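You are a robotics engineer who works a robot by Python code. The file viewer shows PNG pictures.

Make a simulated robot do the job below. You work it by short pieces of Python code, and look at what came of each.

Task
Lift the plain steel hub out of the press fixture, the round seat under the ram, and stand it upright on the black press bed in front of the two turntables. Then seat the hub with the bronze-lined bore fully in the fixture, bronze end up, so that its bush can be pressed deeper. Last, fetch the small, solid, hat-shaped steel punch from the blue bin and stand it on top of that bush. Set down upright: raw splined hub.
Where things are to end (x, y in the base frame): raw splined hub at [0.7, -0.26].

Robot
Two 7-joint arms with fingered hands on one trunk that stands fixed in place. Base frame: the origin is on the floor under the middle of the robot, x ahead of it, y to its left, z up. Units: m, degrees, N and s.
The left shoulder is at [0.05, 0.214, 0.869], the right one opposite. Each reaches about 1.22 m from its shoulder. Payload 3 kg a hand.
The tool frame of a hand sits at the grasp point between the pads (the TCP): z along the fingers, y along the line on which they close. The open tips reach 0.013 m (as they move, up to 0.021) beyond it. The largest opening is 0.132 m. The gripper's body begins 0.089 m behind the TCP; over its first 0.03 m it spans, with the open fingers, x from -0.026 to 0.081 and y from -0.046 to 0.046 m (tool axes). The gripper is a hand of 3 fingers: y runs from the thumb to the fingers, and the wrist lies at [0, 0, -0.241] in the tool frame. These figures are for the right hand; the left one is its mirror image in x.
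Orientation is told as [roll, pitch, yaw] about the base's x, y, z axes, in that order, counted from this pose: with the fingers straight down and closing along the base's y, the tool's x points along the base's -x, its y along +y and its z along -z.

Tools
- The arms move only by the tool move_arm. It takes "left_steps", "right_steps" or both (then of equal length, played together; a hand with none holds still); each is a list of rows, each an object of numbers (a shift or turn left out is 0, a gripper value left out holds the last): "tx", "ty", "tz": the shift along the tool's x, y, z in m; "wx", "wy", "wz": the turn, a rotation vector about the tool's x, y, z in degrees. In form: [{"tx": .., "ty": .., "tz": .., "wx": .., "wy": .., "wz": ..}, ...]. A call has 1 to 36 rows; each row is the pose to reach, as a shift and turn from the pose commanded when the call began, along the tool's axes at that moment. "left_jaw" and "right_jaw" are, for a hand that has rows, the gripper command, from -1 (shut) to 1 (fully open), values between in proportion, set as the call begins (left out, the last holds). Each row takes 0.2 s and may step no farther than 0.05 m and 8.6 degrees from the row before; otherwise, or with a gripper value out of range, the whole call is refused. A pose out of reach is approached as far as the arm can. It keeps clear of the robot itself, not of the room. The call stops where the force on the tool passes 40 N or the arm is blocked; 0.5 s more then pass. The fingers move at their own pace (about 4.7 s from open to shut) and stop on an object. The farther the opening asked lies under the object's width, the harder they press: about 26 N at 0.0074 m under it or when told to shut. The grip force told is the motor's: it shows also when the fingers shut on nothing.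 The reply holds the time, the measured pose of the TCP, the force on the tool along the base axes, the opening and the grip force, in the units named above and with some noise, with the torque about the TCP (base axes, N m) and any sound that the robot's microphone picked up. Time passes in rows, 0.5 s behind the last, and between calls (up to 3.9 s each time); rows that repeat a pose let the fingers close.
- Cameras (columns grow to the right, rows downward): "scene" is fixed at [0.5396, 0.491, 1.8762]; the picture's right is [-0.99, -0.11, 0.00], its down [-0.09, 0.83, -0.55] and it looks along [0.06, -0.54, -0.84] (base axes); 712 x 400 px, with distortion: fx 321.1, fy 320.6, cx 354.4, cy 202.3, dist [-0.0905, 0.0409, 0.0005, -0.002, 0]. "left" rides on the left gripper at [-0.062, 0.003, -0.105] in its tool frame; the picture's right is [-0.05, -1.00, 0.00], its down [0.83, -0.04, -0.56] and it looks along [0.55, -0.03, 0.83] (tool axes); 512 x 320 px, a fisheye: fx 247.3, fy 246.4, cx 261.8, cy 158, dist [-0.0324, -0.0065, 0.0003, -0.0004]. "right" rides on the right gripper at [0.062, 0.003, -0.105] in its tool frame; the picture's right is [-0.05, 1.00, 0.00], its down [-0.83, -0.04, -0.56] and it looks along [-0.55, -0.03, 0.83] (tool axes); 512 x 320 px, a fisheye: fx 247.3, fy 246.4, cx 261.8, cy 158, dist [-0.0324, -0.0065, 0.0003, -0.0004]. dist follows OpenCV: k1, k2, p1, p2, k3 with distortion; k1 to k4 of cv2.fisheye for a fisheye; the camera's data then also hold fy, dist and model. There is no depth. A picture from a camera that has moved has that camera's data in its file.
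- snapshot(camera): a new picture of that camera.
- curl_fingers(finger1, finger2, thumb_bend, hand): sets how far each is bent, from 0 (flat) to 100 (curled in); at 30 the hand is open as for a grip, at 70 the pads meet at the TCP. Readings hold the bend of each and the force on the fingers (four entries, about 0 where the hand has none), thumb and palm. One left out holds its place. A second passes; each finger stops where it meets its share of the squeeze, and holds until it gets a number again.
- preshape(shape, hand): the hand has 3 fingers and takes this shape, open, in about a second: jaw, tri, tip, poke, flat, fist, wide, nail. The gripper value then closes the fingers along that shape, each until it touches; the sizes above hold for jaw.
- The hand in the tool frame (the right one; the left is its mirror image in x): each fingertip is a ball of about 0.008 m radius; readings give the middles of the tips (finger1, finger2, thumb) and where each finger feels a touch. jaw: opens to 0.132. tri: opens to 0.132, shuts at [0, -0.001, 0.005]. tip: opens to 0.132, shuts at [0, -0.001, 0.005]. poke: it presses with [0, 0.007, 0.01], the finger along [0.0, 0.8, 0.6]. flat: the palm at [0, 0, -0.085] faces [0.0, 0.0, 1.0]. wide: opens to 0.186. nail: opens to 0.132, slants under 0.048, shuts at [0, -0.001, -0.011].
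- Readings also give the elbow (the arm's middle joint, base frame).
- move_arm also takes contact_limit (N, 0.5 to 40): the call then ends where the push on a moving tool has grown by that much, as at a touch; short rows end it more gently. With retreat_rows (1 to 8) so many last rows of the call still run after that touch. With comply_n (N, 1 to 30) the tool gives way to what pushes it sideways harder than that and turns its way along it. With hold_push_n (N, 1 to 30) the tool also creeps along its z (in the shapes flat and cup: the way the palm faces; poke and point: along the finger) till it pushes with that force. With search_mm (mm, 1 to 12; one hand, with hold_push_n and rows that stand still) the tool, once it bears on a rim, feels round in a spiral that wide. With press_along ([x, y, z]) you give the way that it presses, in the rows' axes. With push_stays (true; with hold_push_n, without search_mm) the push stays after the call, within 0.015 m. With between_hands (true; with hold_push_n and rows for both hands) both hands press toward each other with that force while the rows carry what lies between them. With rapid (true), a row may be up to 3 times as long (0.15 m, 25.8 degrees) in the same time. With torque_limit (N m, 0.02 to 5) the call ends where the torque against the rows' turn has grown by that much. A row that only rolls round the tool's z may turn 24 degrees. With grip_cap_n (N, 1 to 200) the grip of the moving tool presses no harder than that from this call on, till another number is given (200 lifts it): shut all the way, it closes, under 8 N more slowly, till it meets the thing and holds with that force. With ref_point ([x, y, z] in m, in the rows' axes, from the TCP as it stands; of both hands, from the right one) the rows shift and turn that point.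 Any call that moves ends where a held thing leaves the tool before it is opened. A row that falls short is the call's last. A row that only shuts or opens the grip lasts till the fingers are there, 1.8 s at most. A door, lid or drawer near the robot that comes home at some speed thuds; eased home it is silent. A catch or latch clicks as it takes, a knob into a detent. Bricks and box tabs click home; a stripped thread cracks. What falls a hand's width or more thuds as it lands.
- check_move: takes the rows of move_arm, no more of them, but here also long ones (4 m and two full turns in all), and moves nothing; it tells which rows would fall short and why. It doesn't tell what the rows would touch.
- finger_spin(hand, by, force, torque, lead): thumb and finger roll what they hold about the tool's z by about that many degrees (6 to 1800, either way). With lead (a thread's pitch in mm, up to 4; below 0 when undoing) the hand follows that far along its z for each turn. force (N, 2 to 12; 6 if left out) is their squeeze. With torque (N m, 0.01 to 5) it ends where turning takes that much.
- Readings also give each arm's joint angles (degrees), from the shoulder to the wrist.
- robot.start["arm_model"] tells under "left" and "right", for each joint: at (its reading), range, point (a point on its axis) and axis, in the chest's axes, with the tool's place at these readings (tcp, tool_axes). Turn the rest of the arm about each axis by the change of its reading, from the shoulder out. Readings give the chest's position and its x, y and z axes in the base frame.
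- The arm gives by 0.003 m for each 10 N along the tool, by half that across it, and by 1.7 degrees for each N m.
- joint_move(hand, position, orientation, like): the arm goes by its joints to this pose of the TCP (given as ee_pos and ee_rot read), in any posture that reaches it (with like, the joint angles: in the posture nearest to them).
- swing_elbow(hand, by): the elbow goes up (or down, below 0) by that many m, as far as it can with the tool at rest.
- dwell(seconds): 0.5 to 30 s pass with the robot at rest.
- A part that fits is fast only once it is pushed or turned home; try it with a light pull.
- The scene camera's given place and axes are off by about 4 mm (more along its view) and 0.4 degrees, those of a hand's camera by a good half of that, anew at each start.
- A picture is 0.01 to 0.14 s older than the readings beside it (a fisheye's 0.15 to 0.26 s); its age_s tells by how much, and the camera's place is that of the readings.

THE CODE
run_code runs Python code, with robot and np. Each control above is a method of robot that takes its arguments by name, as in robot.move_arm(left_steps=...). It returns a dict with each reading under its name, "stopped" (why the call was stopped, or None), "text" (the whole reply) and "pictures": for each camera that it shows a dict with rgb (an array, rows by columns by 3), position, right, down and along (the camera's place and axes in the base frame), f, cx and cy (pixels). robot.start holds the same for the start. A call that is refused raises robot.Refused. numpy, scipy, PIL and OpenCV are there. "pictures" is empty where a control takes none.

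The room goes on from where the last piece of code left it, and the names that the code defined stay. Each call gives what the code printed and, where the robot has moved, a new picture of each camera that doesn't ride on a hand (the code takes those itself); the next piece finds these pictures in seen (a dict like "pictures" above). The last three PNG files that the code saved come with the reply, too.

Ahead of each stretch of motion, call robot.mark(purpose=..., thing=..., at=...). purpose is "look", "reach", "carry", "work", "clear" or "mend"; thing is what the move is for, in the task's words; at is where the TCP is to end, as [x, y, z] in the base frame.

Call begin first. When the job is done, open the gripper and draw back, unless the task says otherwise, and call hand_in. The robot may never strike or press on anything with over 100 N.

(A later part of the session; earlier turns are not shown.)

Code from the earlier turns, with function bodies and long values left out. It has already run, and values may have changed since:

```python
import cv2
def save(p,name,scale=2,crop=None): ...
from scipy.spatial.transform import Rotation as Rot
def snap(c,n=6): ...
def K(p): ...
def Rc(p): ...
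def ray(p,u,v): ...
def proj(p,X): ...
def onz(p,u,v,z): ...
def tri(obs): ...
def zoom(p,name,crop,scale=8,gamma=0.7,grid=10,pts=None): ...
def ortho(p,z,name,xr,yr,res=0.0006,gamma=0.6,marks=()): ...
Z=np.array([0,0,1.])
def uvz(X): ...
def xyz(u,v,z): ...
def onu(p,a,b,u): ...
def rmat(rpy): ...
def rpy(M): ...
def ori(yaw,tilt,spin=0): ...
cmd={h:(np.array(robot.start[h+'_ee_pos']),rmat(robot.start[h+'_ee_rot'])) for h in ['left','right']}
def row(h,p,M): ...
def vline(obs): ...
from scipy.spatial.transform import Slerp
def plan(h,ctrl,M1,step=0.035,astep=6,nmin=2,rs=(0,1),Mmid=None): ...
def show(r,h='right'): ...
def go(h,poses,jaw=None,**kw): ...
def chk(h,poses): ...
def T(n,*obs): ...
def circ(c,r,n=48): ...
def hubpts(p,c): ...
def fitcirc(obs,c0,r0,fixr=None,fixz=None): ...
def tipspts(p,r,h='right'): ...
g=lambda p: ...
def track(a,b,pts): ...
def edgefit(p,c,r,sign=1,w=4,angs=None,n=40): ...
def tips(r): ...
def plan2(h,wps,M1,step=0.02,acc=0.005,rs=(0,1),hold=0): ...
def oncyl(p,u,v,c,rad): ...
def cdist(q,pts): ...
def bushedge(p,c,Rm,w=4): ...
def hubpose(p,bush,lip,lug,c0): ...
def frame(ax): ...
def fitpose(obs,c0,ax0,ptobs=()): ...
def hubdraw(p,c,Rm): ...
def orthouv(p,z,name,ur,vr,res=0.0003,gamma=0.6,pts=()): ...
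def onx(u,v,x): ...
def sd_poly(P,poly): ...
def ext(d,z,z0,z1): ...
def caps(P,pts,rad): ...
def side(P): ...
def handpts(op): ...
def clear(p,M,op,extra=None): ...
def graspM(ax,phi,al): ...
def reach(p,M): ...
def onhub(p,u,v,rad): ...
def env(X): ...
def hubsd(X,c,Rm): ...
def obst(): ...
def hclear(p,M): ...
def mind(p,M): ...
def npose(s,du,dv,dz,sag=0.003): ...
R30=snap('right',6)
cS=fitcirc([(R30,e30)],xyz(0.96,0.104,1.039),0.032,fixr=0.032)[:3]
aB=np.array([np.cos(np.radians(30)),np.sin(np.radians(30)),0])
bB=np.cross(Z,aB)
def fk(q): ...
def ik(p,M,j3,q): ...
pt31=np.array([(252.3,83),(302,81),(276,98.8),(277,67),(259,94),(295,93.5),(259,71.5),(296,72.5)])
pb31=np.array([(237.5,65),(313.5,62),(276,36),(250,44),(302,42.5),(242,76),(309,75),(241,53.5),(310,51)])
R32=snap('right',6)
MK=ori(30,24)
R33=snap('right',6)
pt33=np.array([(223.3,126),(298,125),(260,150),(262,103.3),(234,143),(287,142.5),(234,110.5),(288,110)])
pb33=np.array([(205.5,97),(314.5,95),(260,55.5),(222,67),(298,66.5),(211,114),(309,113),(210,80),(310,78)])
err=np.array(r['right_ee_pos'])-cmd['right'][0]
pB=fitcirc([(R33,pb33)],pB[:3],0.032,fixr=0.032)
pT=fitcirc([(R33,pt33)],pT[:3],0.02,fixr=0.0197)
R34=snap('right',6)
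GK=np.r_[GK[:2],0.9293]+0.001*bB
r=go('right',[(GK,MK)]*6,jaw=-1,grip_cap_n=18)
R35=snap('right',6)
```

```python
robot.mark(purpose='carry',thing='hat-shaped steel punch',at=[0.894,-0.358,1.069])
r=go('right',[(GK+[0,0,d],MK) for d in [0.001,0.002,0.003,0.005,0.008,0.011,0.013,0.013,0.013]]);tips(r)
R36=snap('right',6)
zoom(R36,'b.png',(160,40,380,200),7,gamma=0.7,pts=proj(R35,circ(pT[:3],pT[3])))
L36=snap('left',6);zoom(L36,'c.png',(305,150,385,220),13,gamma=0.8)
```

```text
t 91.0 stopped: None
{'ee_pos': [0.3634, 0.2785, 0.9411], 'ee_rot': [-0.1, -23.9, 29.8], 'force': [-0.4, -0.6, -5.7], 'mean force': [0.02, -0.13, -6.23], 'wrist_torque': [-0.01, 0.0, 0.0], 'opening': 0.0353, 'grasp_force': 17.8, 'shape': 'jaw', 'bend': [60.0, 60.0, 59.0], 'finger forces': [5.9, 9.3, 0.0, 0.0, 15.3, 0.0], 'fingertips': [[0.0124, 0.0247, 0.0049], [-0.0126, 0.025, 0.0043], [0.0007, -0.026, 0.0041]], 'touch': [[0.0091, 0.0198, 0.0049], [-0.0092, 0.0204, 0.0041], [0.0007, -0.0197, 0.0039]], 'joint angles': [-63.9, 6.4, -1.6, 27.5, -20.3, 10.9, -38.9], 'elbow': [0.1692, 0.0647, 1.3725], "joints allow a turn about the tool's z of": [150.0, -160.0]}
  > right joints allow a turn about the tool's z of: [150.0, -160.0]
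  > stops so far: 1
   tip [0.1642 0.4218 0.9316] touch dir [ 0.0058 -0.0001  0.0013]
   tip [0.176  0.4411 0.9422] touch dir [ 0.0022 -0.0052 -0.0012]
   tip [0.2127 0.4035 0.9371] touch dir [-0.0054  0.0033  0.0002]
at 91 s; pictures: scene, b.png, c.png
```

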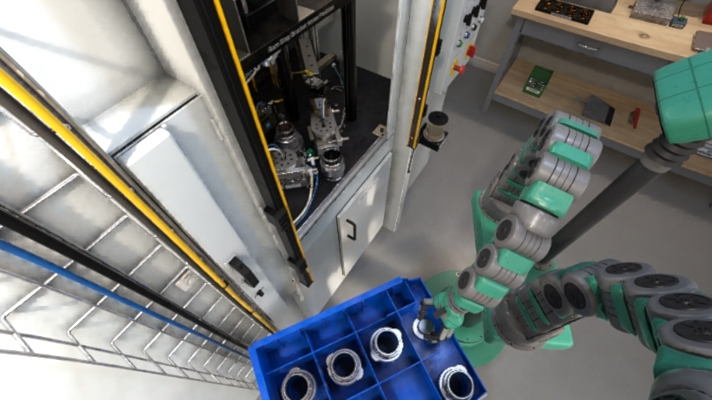

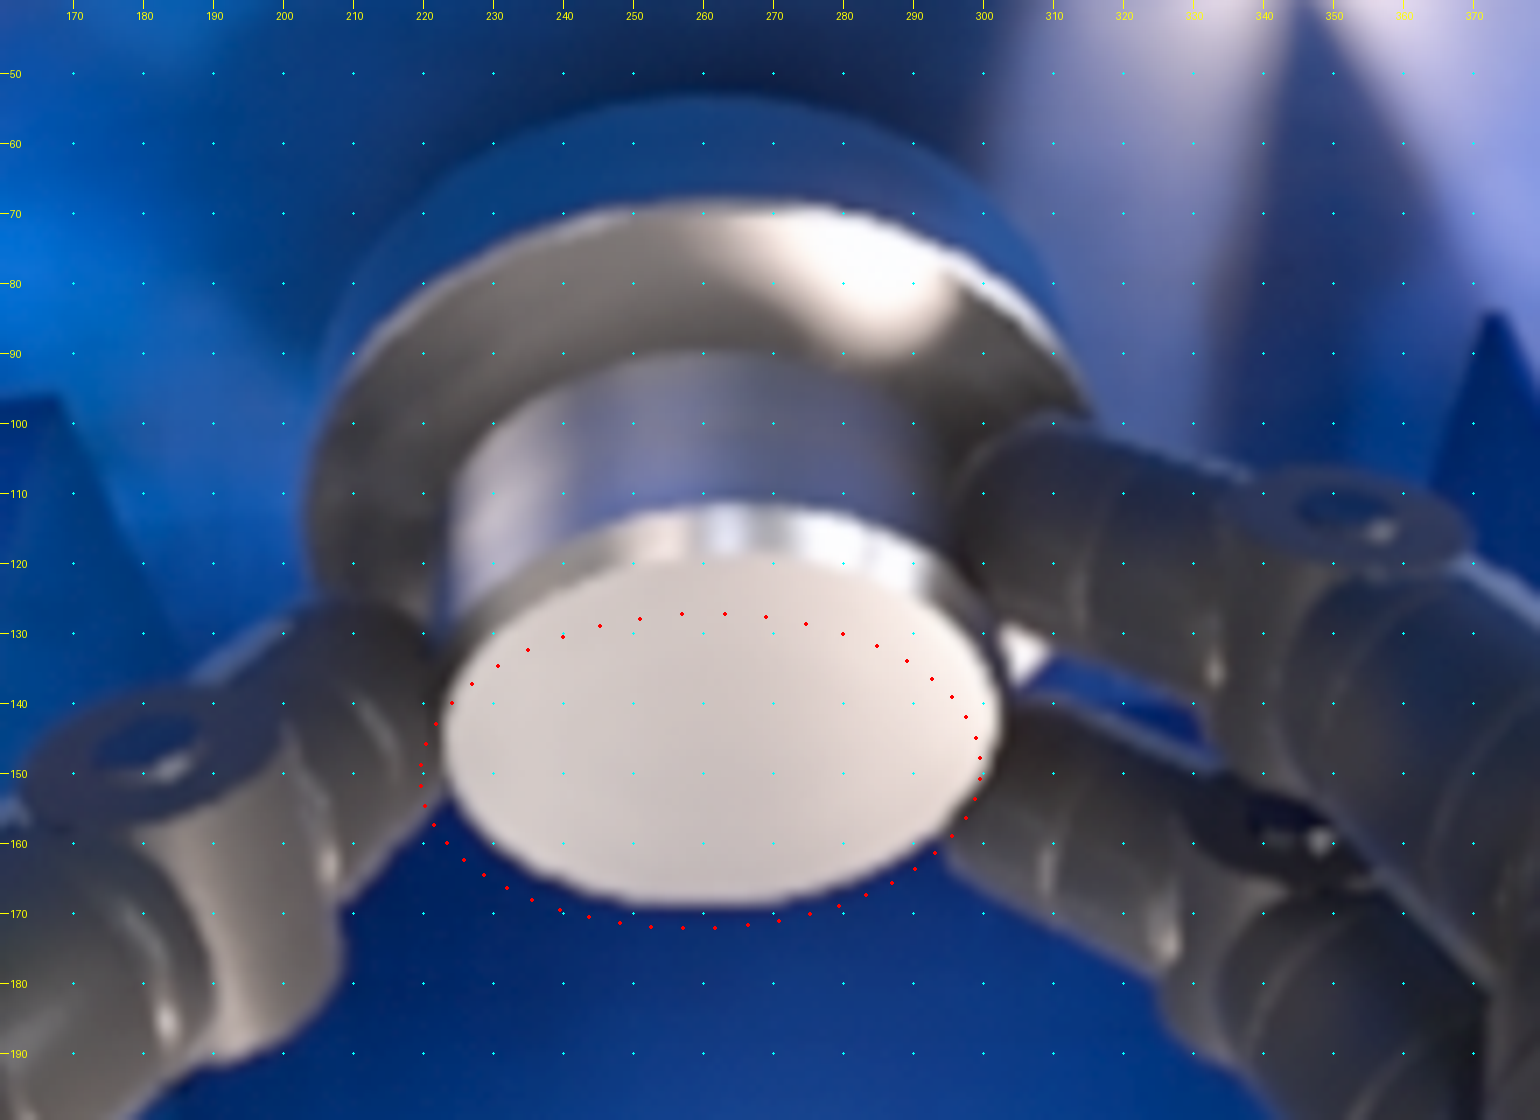

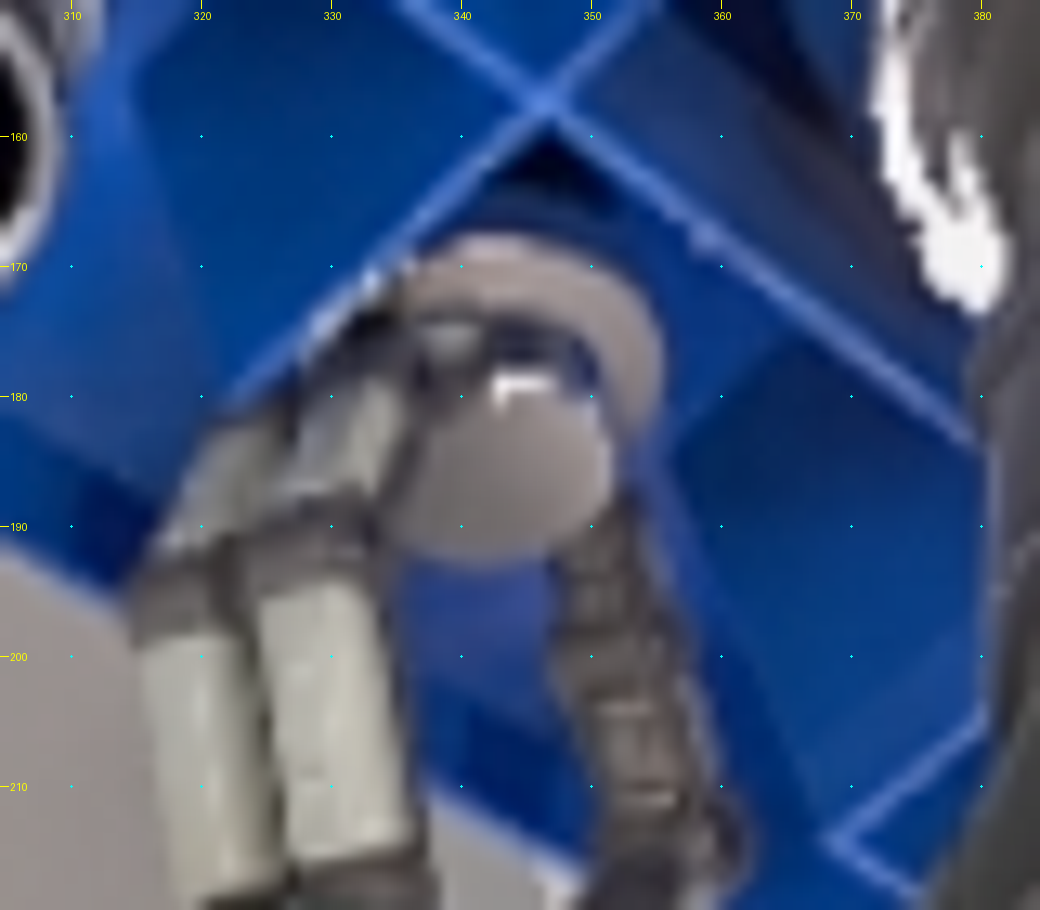

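```python
def pedge(p,c,Rm,dz,rad,sel,w=3,sign=-1):
    a=p['rgb'].astype(np.float32); G=a[...,0]
    n=48;X=circ([0,0,dz],rad,n)@Rm.T;q=proj(p,c+X); ctr=q.mean(0);out=[]
    for i in range(n):
        t=q[(i+1)%n]-q[i-1]; nn=np.array([t[1],-t[0]]);nn/=np.linalg.norm(nn)
        if nn@(q[i]-ctr)<0: nn=-nn
        if not sel(nn): continue
        s=np.arange(-w,w,0.1); xy=(q[i]+s[:,None]*nn).astype(np.float32)
        v=cv2.remap(G,xy[:,0][None],xy[:,1][None],cv2.INTER_CUBIC)[0]; d=v[12:]-v[:-12]; d=np.abs(d) if sign==0 else sign*d; out.append(xy[np.argmax(d)+6])
    return np.array(out)
def ppose(p,c,Rm,r,w=4):
    for it in range(2):
        c,Rm=fitpose([(p,0,0.0197,pedge(p,c,Rm,0,0.0197,lambda n:n[1]>-0.3,w)),(p,-0.0207,0.032,pedge(p,c,Rm,-0.0207,0.032,lambda n:n[1]<-0.35,w))],c,Rm[:,2]);w=2.5
    M=rmat(r['right_ee_rot']);pp=np.array(r['right_ee_pos'])
    print('  depth of tips',[round(float((pp+M@t-c)@Rm[:,2]),4) for t in r['right_fingertips']],'in cam',Rc(p).T@(c-p['position']),Rc(p).T@Rm[:,2]);return c,Rm
def carry(pa,pose,pb): 
    D=Rc(pb)@np.linalg.inv(Rc(pa));return pb['position']+D@(pose[0]-pa['position']),frame(D@pose[1][:,2])
k36=fitpose([(R36,0,0.0197,np.array([(222.7,145),(302.3,142),(261,169.3),(264,118.7),(234,162),(291,160.5),(234,127),(291,126)])),(R36,-0.0207,0.032,np.array([(203,110),(262,68),(222,80),(302,80),(208,94),(313,95)]))],pT[:3]+[0,0,0.009],Z)
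k36=ppose(R36,*k36,r)
r=go('right',plan2('right',[GK+[0,0,0.035]-0.002*aB,GK+[0,0,0.06]-0.008*aB],MK,step=0.012,acc=0.003,hold=1));tips(r)
R37=snap('right',6)
k37=ppose(R37,*carry(R36,k36,R37),r)
zoom(R37,'b.png',(160,40,380,200),7,gamma=0.7,pts=proj(R36,k36[0]+circ([0,0,0],0.0197)@k36[1].T))
```

```text
top [0.3633 0.2777 0.9437] [0.1904 0.4158 0.9437] axis [-0.0647 -0.0149  0.9978] [-0.0501 -0.0435  0.9978] lean 3.8 dir -167.1 foot [0.1959 0.4205 0.8349] rms 0.62
top [0.363  0.2778 0.9433] [0.1901 0.4157 0.9433] axis [-0.0947  0.0022  0.9955] [-0.0846 -0.0425  0.9955] lean 5.4 dir 178.6 foot [0.1994 0.4203 0.8348] rms 0.59
top [0.363  0.2776 0.9435] [0.1901 0.4156 0.9435] axis [-0.0801 -0.0033  0.9968] [-0.0692 -0.0405  0.9968] lean 4.6 dir -177.6 foot [0.1977 0.42   0.8349] rms 0.46
  depth of tips [-0.0104, -0.0014, -0.0075] in cam [ 0.0004 -0.0058  0.1214] [ 0.0517  0.8034 -0.5931]
t 92.9 stopped: None
{'ee_pos': [0.3555, 0.2743, 0.989], 'ee_rot': [-0.1, -23.9, 29.8], 'force': [0.5, -0.5, -5.9], 'wrist_torque': [-0.01, -0.01, -0.02], 'opening': 0.0353, 'grasp_force': 18.0, 'shape': 'jaw', 'bend': [60.0, 60.0, 59.0], 'finger forces': [6.0, 9.3, 0.0, 0.0, 15.3, 0.0], 'fingertips': [[0.0124, 0.0247, 0.0049], [-0.0126, 0.025, 0.0043], [0.0007, -0.026, 0.0041]], 'touch': [[0.0087, 0.0205, 0.0045], [-0.0095, 0.0203, 0.0043], [0.0012, -0.0197, 0.0045]], 'joint angles': [-65.2, 5.1, -0.4, 26.6, -20.4, 13.4, -40.6], 'elbow': [0.1639, 0.039, 1.3993], "joints allow a turn about the tool's z of": [150.0, -150.0]}
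  > right joints allow a turn about the tool's z of: [150.0, -150.0]
  > stops so far: 1
   tip [0.1592 0.4143 0.9795] touch dir [0.0053 0.0005 0.0019]
   tip [0.171  0.4336 0.9901] touch dir [ 0.0025 -0.0049 -0.0012]
   tip [0.2077 0.3961 0.985 ] touch dir [-0.0055  0.0031 -0.0006]
top [0.356  0.2741 0.9893] [0.1856 0.4092 0.9893] axis [-0.0752 -0.003   0.9972] [-0.065  -0.038   0.9972] lean 4.3 dir -177.7 foot [0.1927 0.4133 0.8806] rms 0.42
top [0.356  0.2741 0.9893] [0.1857 0.4091 0.9893] axis [-0.0759 -0.0027  0.9971] [-0.0658 -0.0381  0.9971] lean 4.4 dir -177.9 foot [0.1928 0.4133 0.8806] rms 0.42
  depth of tips [-0.0083, 0.0009, -0.0052] in cam [ 0.0004 -0.0058  0.1213] [ 0.0503  0.805  -0.5911]
at 93 s; pictures: scene, b.png
```

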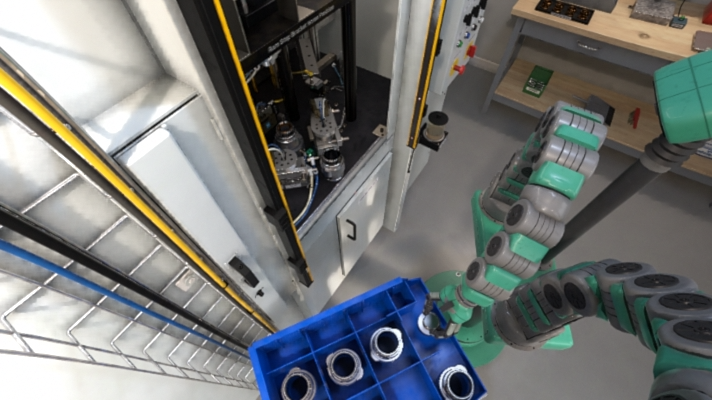

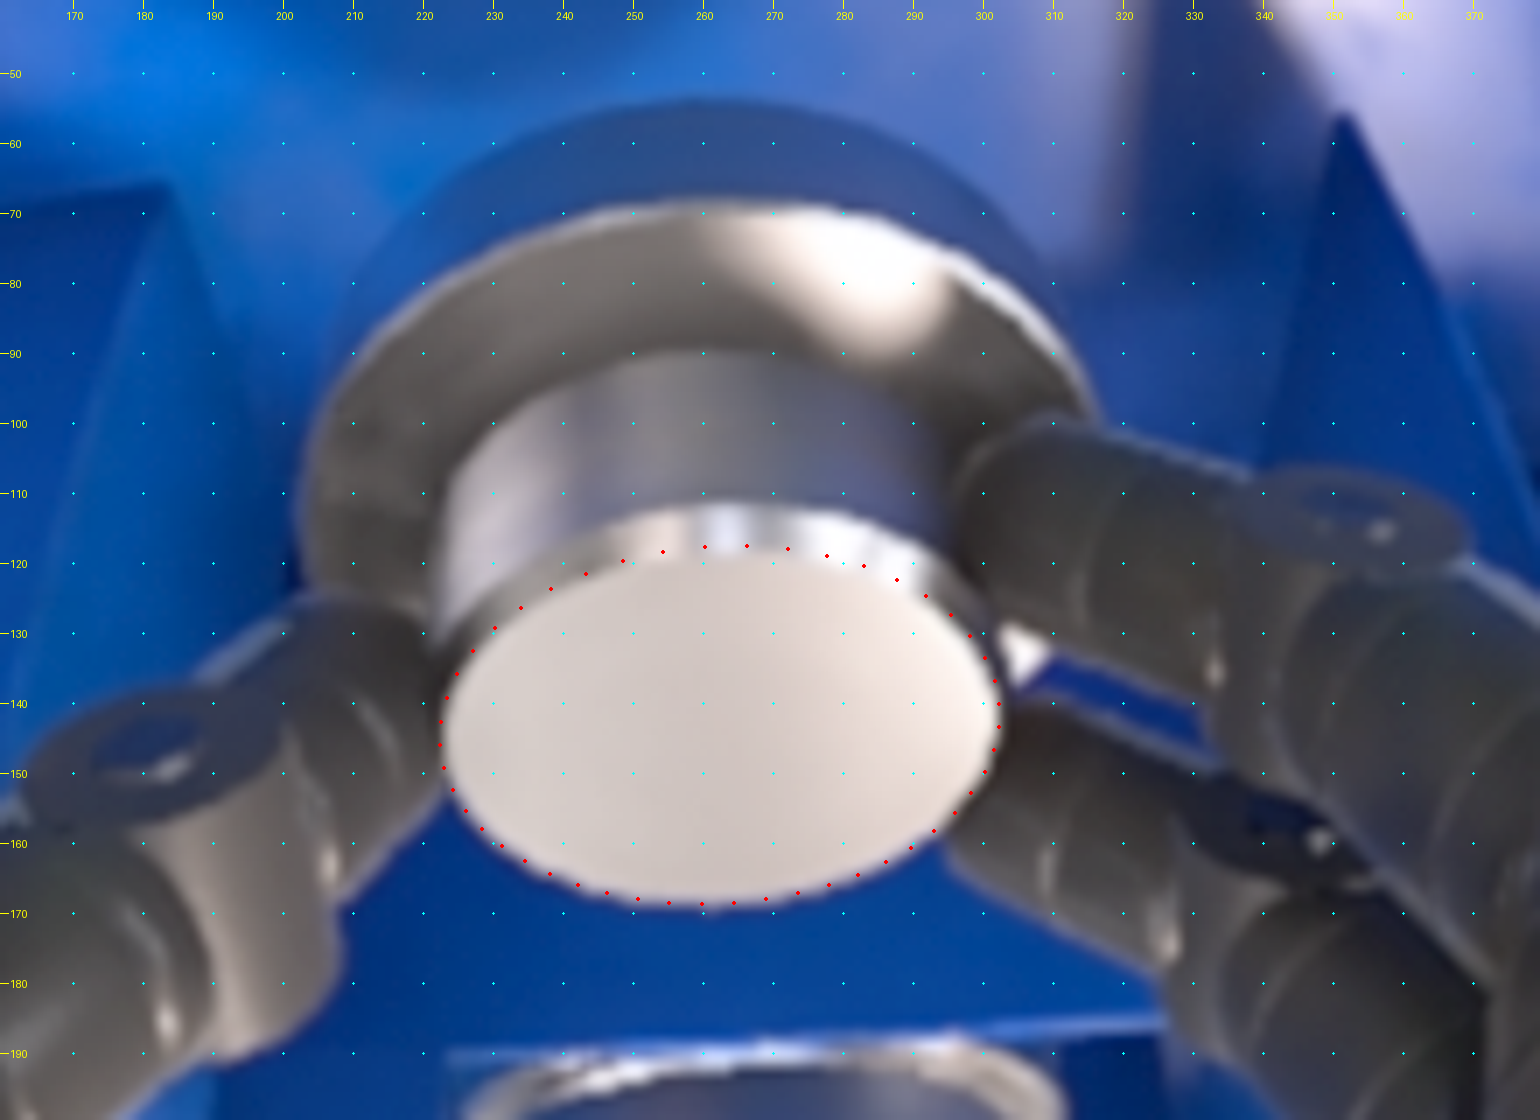

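```python
Mm=rmat(r['right_ee_rot']);pm=np.array(r['right_ee_pos'])
bot_t=Mm.T@(k37[0]-0.0345*k37[1][:,2]-pm+[0,0,0.001]);print(bot_t)
h15=np.array([np.cos(np.radians(-15)),np.sin(np.radians(-15)),0])
def oriP(t): return Rot.from_rotvec(h15*2.0,degrees=True).as_matrix()@ori(-15,t)
MQ=oriP(28.5)
GQ=np.r_[cS[:2],1.038+0.016]-MQ@bot_t;print(GQ,uvz(GQ))
P=plan2('right',[[0.362,0.265,1.06],[0.405,0.16,1.105],[0.52,-0.08,1.12],xyz(0.70,0.10,1.12),xyz(0.86,0.112,1.113),GQ+xyz(-0.03,0.002,0.012),GQ],MQ,step=0.032,acc=0.006,rs=(0.12,0.7),hold=1)
print([clear(p,M,0.04)[:2] for p,M in P[-14:]])
t=robot.check_move(right_steps=[row('right',*q) for q in P])['text'];print(len(P),t)
if t.startswith('every'):
    r=go('right',P);tips(r)
    R38=snap('right',6)
    k38=ppose(R38,*carry(R37,k37,R38),r)
    zoom(R38,'b.png',(160,0,380,190),7,gamma=0.7,pts=np.vstack([proj(R36,k36[0]+circ([0,0,0],0.0197)@k36[1].T),hubdraw(R38,cS,np.eye(3))[:120]]))
    zoom(snap('scene',12),'c.png',(262,85,342,155),13)
```

```text
[ 0.011  -0.0016  0.0314]
[ 0.89   -0.3577  1.0868] [0.9537 0.102  1.0868]
[(0.0932, 'raw'), (0.0841, 'raw'), (0.0781, 'raw'), (0.0768, 'raw'), (0.0745, 'Rhose'), (0.0593, 'Rhose'), (0.0526, 'Rhose'), (0.0464, 'beam'), (0.0438, 'beam'), (0.0474, 'ram'), (0.0359, 'ram'), (0.0294, 'ram'), (0.0267, 'ram'), (0.0267, 'ram')]
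35 every row is in reach
right fingertips at the last pose, as now bent (base frame): [[0.887, -0.332, 1.079], [0.907, -0.338, 1.09], [0.884, -0.384, 1.084]]
t 100.2 stopped: None
{'ee_pos': [0.8881, -0.358, 1.0879], 'ee_rot': [2.2, -28.6, -16.1], 'force': [-0.3, 1.1, -6.0], 'wrist_torque': [0.0, 0.01, 0.01], 'opening': 0.0353, 'grasp_force': 18.3, 'shape': 'jaw', 'bend': [60.0, 60.0, 59.0], 'finger forces': [6.9, 9.4, 0.0, 0.1, 16.2, 0.0], 'fingertips': [[0.0118, 0.0246, 0.004], [-0.0111, 0.0241, 0.0056], [0.0007, -0.026, 0.0041]], 'touch': [[0.0097, 0.0201, 0.0045], [-0.0092, 0.0202, 0.0041], [-0.0006, -0.0206, 0.0041]], 'joint angles': [-15.5, 21.5, 14.8, -1.9, -10.8, 30.3, -92.1], 'elbow': [0.522, -0.2582, 1.2682], "joints allow a turn about the tool's z of": [260.0, -90.0]}
  > right joints allow a turn about the tool's z of: [260.0, -90.0]
  > stops so far: 1
   tip [0.9384 0.1232 1.0796] touch dir [ 0.003  -0.0039  0.0004]
   tip [0.9589 0.1271 1.0891] touch dir [-0.0014 -0.0043  0.0003]
   tip [0.9593 0.076  1.0831] touch dir [-0.0001  0.0055  0.0008]
top [ 0.8898 -0.3599  1.0898] [0.9546 0.0999 1.0898] axis [-0.1315  0.0155  0.9912] [-0.1234 -0.0481  0.9912] lean 7.6 dir 173.3 foot [0.968  0.1052 0.9818] rms 1.42
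top [ 0.8895 -0.36    1.0901] [0.9544 0.0998 1.0901] axis [-0.1329  0.0163  0.991 ] [-0.125 -0.048  0.991] lean 7.7 dir 173.0 foot [0.968  0.105  0.9821] rms 0.89
  depth of tips [-0.0096, -0.0029, -0.0064] in cam [-0.0003 -0.0056  0.1207] [ 0.0315  0.815  -0.5786]
at 100 s; pictures: scene, b.png, c.png
```

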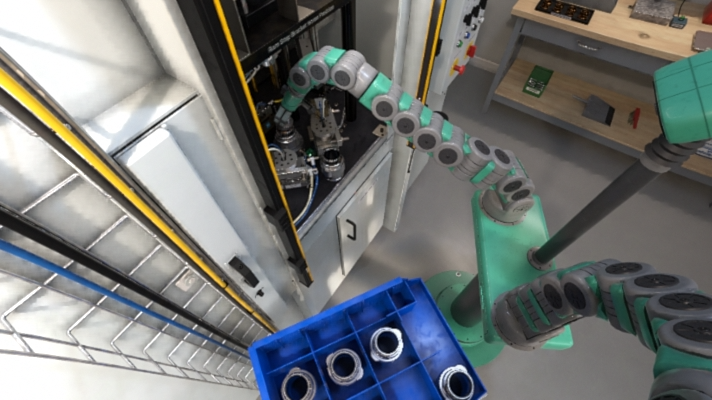

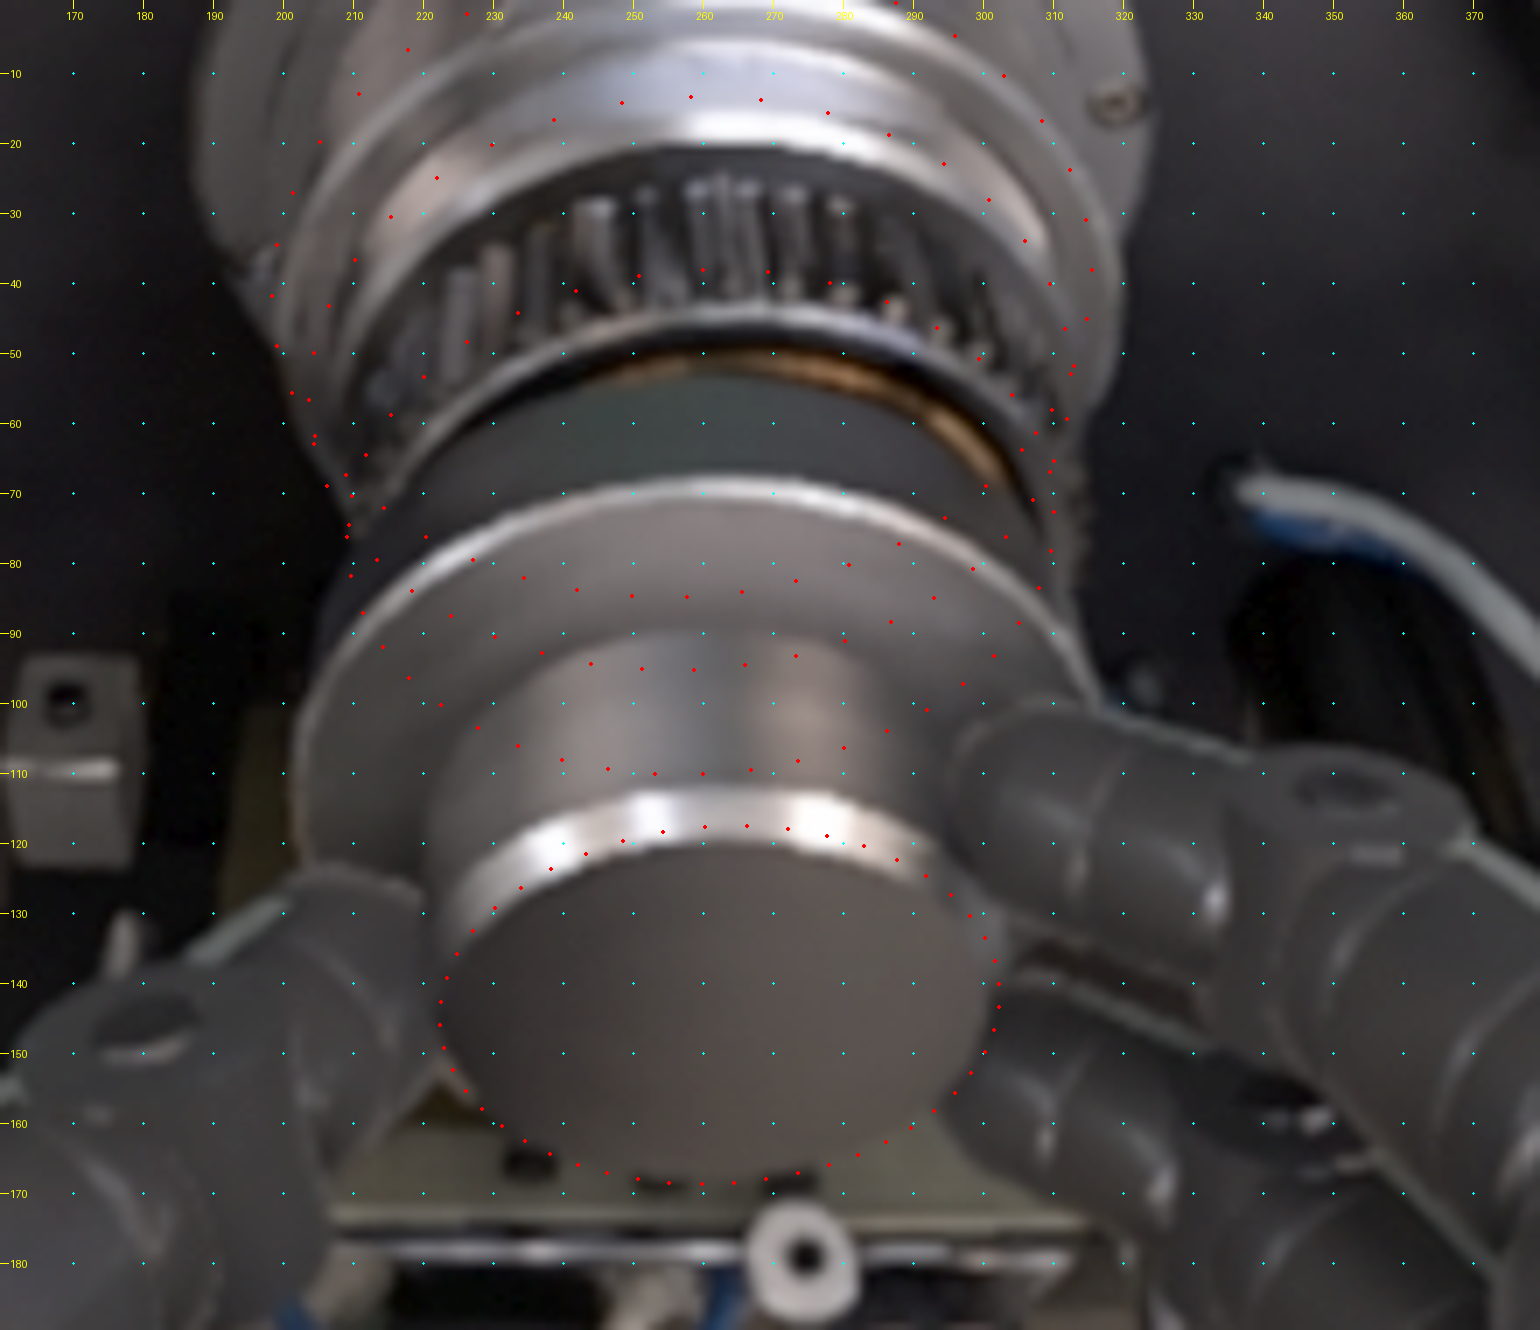

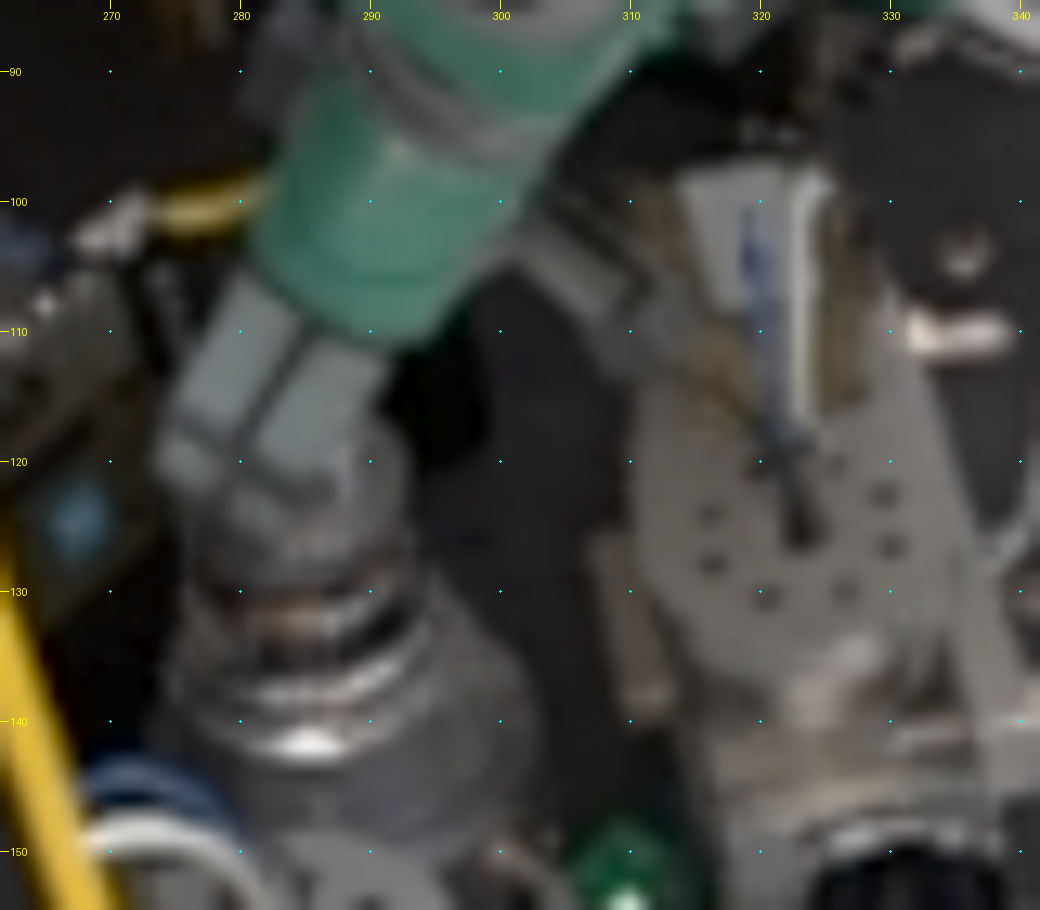

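```python
e38=np.array([(213,70),(222,56.5),(240,46.3),(265,42.3),(290,47),(305,57),(311.5,70)])
fitcirc([(R38,e38)],cS,0.032,fixr=0.032)
c38=fitcirc([(R38,e38)],cS,0.032,fixr=0.032,fixz=1.0385)[:3]
b38=np.array([(199,45),(319.5,38),(205,24),(222,8),(300,5),(313,19)]); fitcirc([(R38,b38)],cS-[0,0,0.038],0.0435,fixr=0.0435)
b30_=np.array([(199,45),(318,41),(205,24),(222,9),(298,8),(312,22)]); fitcirc([(R30,b30_)],cS-[0,0,0.038],0.0435,fixr=0.0435)
kk=carry(R37,k37,R38)
for k in [kk,k38]: print('punch bottom',uvz(k[0]-0.0345*k[1][:,2]))
bot=(kk[0]-0.0345*kk[1][:,2]+k38[0]-0.0345*k38[1][:,2])/2
bt2=MQ.T@(bot-cmd['right'][0])
for t in [24,25,26]:
    M=oriP(t);g_=np.r_[c38[:2],1.0385]-M@bt2;print(t,uvz(g_),clear(g_+[0,0,0.006],M,0.05)[:2],robot.check_move(right_steps=[row('right',g_+[0,0,d],M) for d in [0.008,0.004,0]])['text'].split('\n')[0][:140])
```

```text
centre [ 0.896  -0.3586  1.0401] uvz [0.9595 0.1041 1.0401] r 0.0320 rms 0.31
centre [ 0.897  -0.3587  1.0385] uvz [0.9604 0.1044 1.0385] r 0.0320 rms 0.35
centre [ 0.894  -0.3572  1.0055] uvz [0.9571 0.1044 1.0055] r 0.0435 rms 0.61
centre [ 0.8919 -0.3575  1.0046] uvz [0.9553 0.1031 1.0046] r 0.0435 rms 0.40
punch bottom [0.9596 0.1017 1.0556]
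punch bottom [0.9587 0.1014 1.0559]
24 [0.9574 0.1054 1.0699] (0.0134, 'ram') every row is in reach
25 [0.9568 0.1053 1.0698] (0.0176, 'ram') every row is in reach
26 [0.9563 0.1051 1.0698] (0.0218, 'ram') every row is in reach
at 100 s; pictures: scene
```

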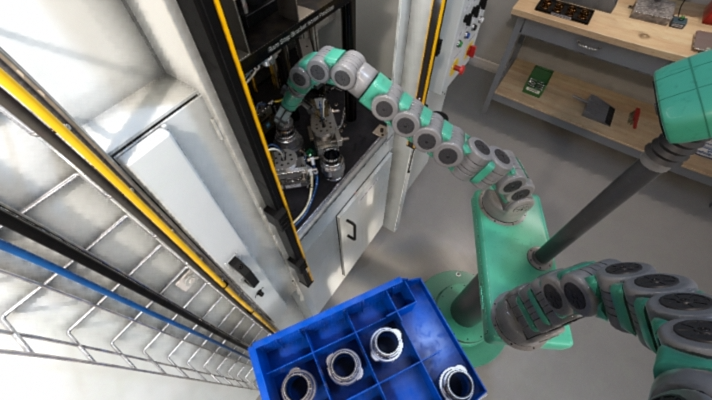

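```python
tgt=np.r_[c38[:2]-0.0004*h15[:2],1.039]
P=[(bot+(tgt+[0,0,0.006]-bot)*f-oriP(28.5-4*f)@bt2,oriP(28.5-4*f)) for f in [0.25,0.55,0.85,1,1,1]]
r=go('right',P,contact_limit=3)
R39=snap('right',6)
k39=carry(R37,k37,R39);print('bottom',uvz(k39[0]-0.0345*k39[1][:,2]))
zoom(R39,'b.png',(180,10,340,140),9,gamma=0.6,pts=proj(R39,circ(c38,0.032)))
```

```text
t 101.6 stopped: None
{'ee_pos': [0.8921, -0.3571, 1.078], 'ee_rot': [2.1, -24.8, -16.2], 'force': [0.1, 0.5, -6.6], 'mean force': [0.19, 0.03, -6.13], 'wrist_torque': [0.0, -0.03, 0.0], 'opening': 0.0353, 'grasp_force': 17.6, 'shape': 'jaw', 'bend': [60.0, 60.0, 59.0], 'finger forces': [6.6, 9.6, 0.0, 0.0, 16.3, 0.0], 'fingertips': [[0.0118, 0.0246, 0.004], [-0.0111, 0.0241, 0.0056], [0.0007, -0.026, 0.0041]], 'touch': [[0.0088, 0.02, 0.0042], [-0.0099, 0.0195, 0.0042], [-0.0003, -0.0201, 0.0038]], 'joint angles': [-1.7, 24.1, 6.8, -5.1, -3.7, 34.2, -88.2], 'elbow': [0.5471, -0.2768, 1.244], "joints allow a turn about the tool's z of": [260.0, -90.0]}
  > right joints allow a turn about the tool's z of: [260.0, -90.0]
  > stops so far: 1
bottom [0.9593 0.1028 1.0452]
at 102 s; pictures: scene, b.png
```

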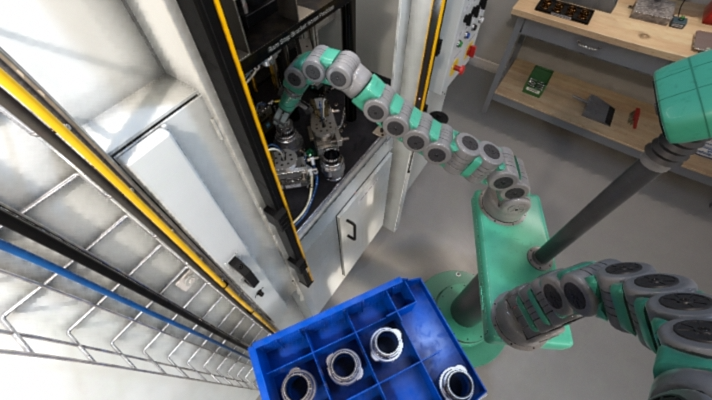

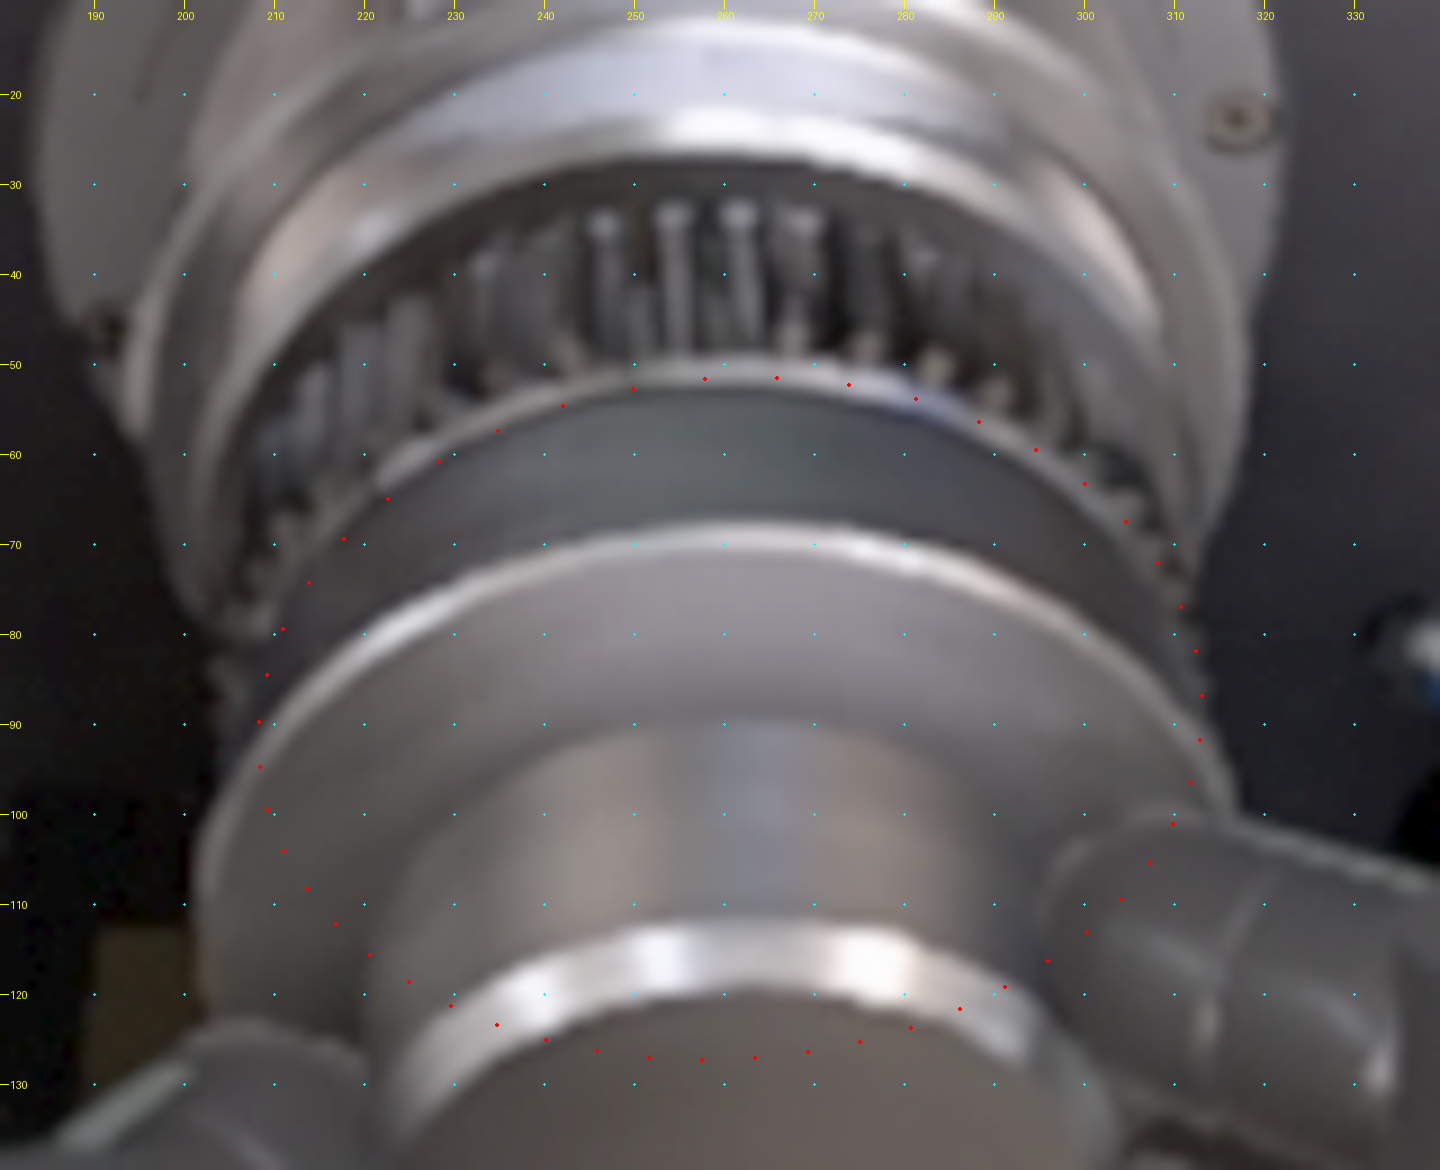

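```python
p0,M0=cmd['right'];p0=p0-0.0005*M0[:,1]
r=go('right',[(p0-[0,0,d],M0) for d in [0.002,0.004,0.006,0.008,0.0095,0.0095]],contact_limit=12)
R40=snap('right',6)
zoom(R40,'b.png',(180,10,340,180),7,gamma=0.6)
```

```text
t 103.4 stopped: stopped in row 6 (right hand): the force on the tool changed by as much as was asked; the commanded pose now lies on the row's line, as far along as the tool got
{'ee_pos': [0.8922, -0.3577, 1.0747], 'ee_rot': [2.1, -24.6, -16.0], 'force': [0.8, -0.2, -2.6], 'wrist_torque': [-0.06, 0.06, 0.02], 'opening': 0.0355, 'grasp_force': 18.1, 'shape': 'jaw', 'bend': [60.0, 60.0, 59.0], 'finger forces': [7.2, 9.7, 0.0, 0.0, 16.5, 0.0], 'fingertips': [[0.0118, 0.0246, 0.004], [-0.0118, 0.0249, 0.007], [0.0007, -0.026, 0.0041]], 'touch': [[0.0096, 0.0198, 0.0049], [-0.0096, 0.0201, 0.0042], [0.0011, -0.0196, 0.004]], 'joint angles': [0.8, 22.5, 5.2, -2.2, -3.8, 32.1, -87.0], 'elbow': [0.5411, -0.28, 1.2672], "joints allow a turn about the tool's z of": [260.0, -90.0]}
  > right joints allow a turn about the tool's z of: [260.0, -90.0]
  > stops so far: 1
  > stopped in row 6 (right hand): the force on the tool changed by as much as was asked; the commanded pose now lies on the row's line, as far along as the tool got
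at 103 s; pictures: scene, b.png
```

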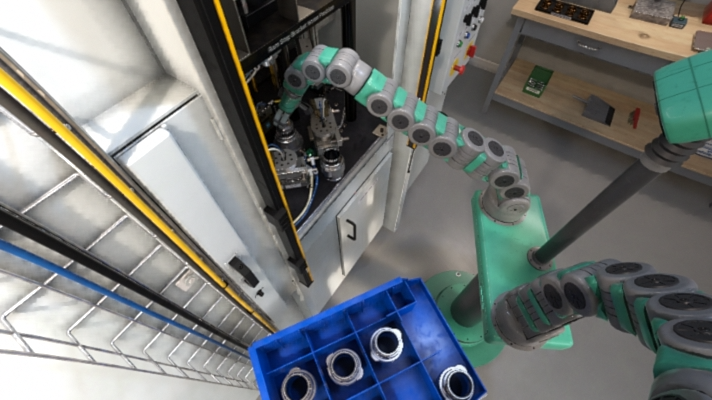

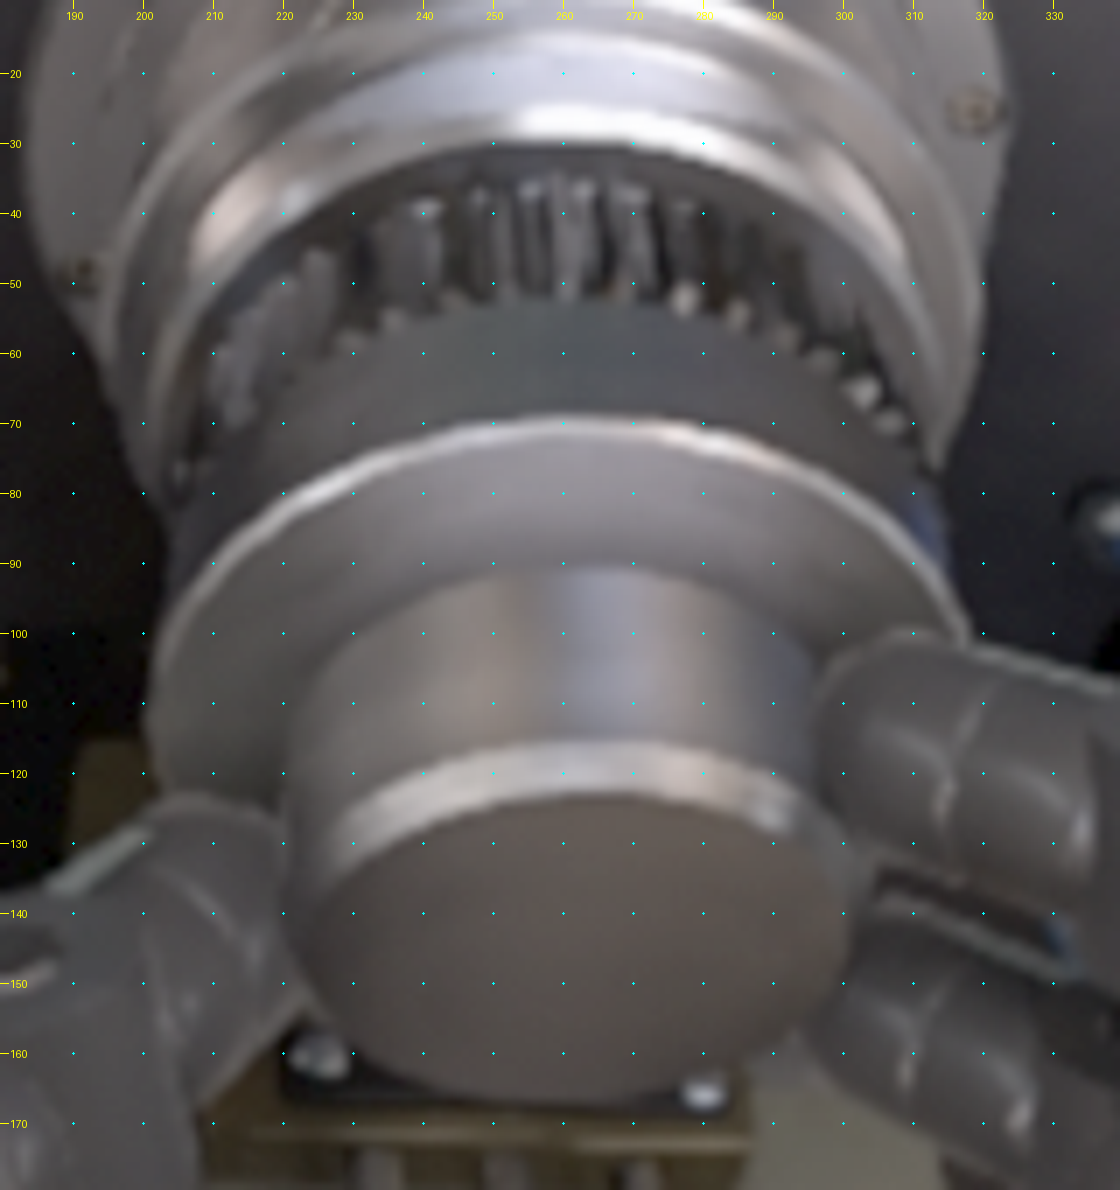

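```python
p0,M0=cmd['right'];Mb=ori(-18,32);slr=Slerp([0,1],Rot.from_matrix([M0,Mb]));pe=xyz(0.895,0.105,1.115)
robot.mark(purpose='clear',thing='hat-shaped steel punch',at=[0.50,-0.24,1.2])
P=[(p0,M0),(p0,M0),(p0+[0,0,0.001],M0),(p0+[0,0,0.002],slr(0.05).as_matrix()),(p0+[0,0,0.005],slr(0.15).as_matrix()),(p0+[0,0,0.011]-0.003*h15,slr(0.35).as_matrix()),(p0+[0,0,0.02]-0.013*h15,slr(0.55).as_matrix()),(p0+[0,0,0.03]-0.031*h15,slr(0.75).as_matrix())]
P+=[(P[-1][0]+(pe-P[-1][0])*f,Mb) for f in [0.55,0.88,1,1]]
print([clear(p,M,0.07)[:2] for p,M in P])
r=go('right',P,jaw=0.4)
R41=snap('right',8)
zoom(R41,'b.png',(190,0,360,160),8,gamma=0.6)
zoom(snap('scene',12),'c.png',(262,95,352,195),11)
```

```text
[(0.0181, 'ram'), (0.0181, 'ram'), (0.0173, 'ram'), (0.0179, 'ram'), (0.0185, 'ram'), (0.0225, 'ram'), (0.0319, 'ram'), (0.0478, 'beam'), (0.0475, 'beam'), (0.0464, 'beam'), (0.0463, 'beam'), (0.0463, 'beam')]
t 108.4 stopped: None
{'ee_pos': [0.8395, -0.3265, 1.1147], 'ee_rot': [-0.1, -32.3, -17.8], 'force': [0.4, 0.2, 0.3], 'wrist_torque': [0.01, 0.02, -0.03], 'opening': 0.0902, 'grasp_force': 0.0, 'shape': 'jaw', 'bend': [42.0, 42.0, 43.0], 'finger forces': [0.1, 0.0, 0.0, 0.1, 0.0, 0.0], 'fingertips': [[0.0111, 0.0543, 0.0048], [-0.0118, 0.0537, 0.0049], [0.0009, -0.0543, 0.0051]], 'joint angles': [0.0, 13.3, 3.5, 11.2, -13.0, 21.2, -75.8], 'elbow': [0.4453, -0.2528, 1.3744], "joints allow a turn about the tool's z of": [240.0, -90.0]}
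  > right joints allow a turn about the tool's z of: [240.0, -90.0]
  > stops so far: 1
at 108 s; pictures: scene, b.png, c.png
```

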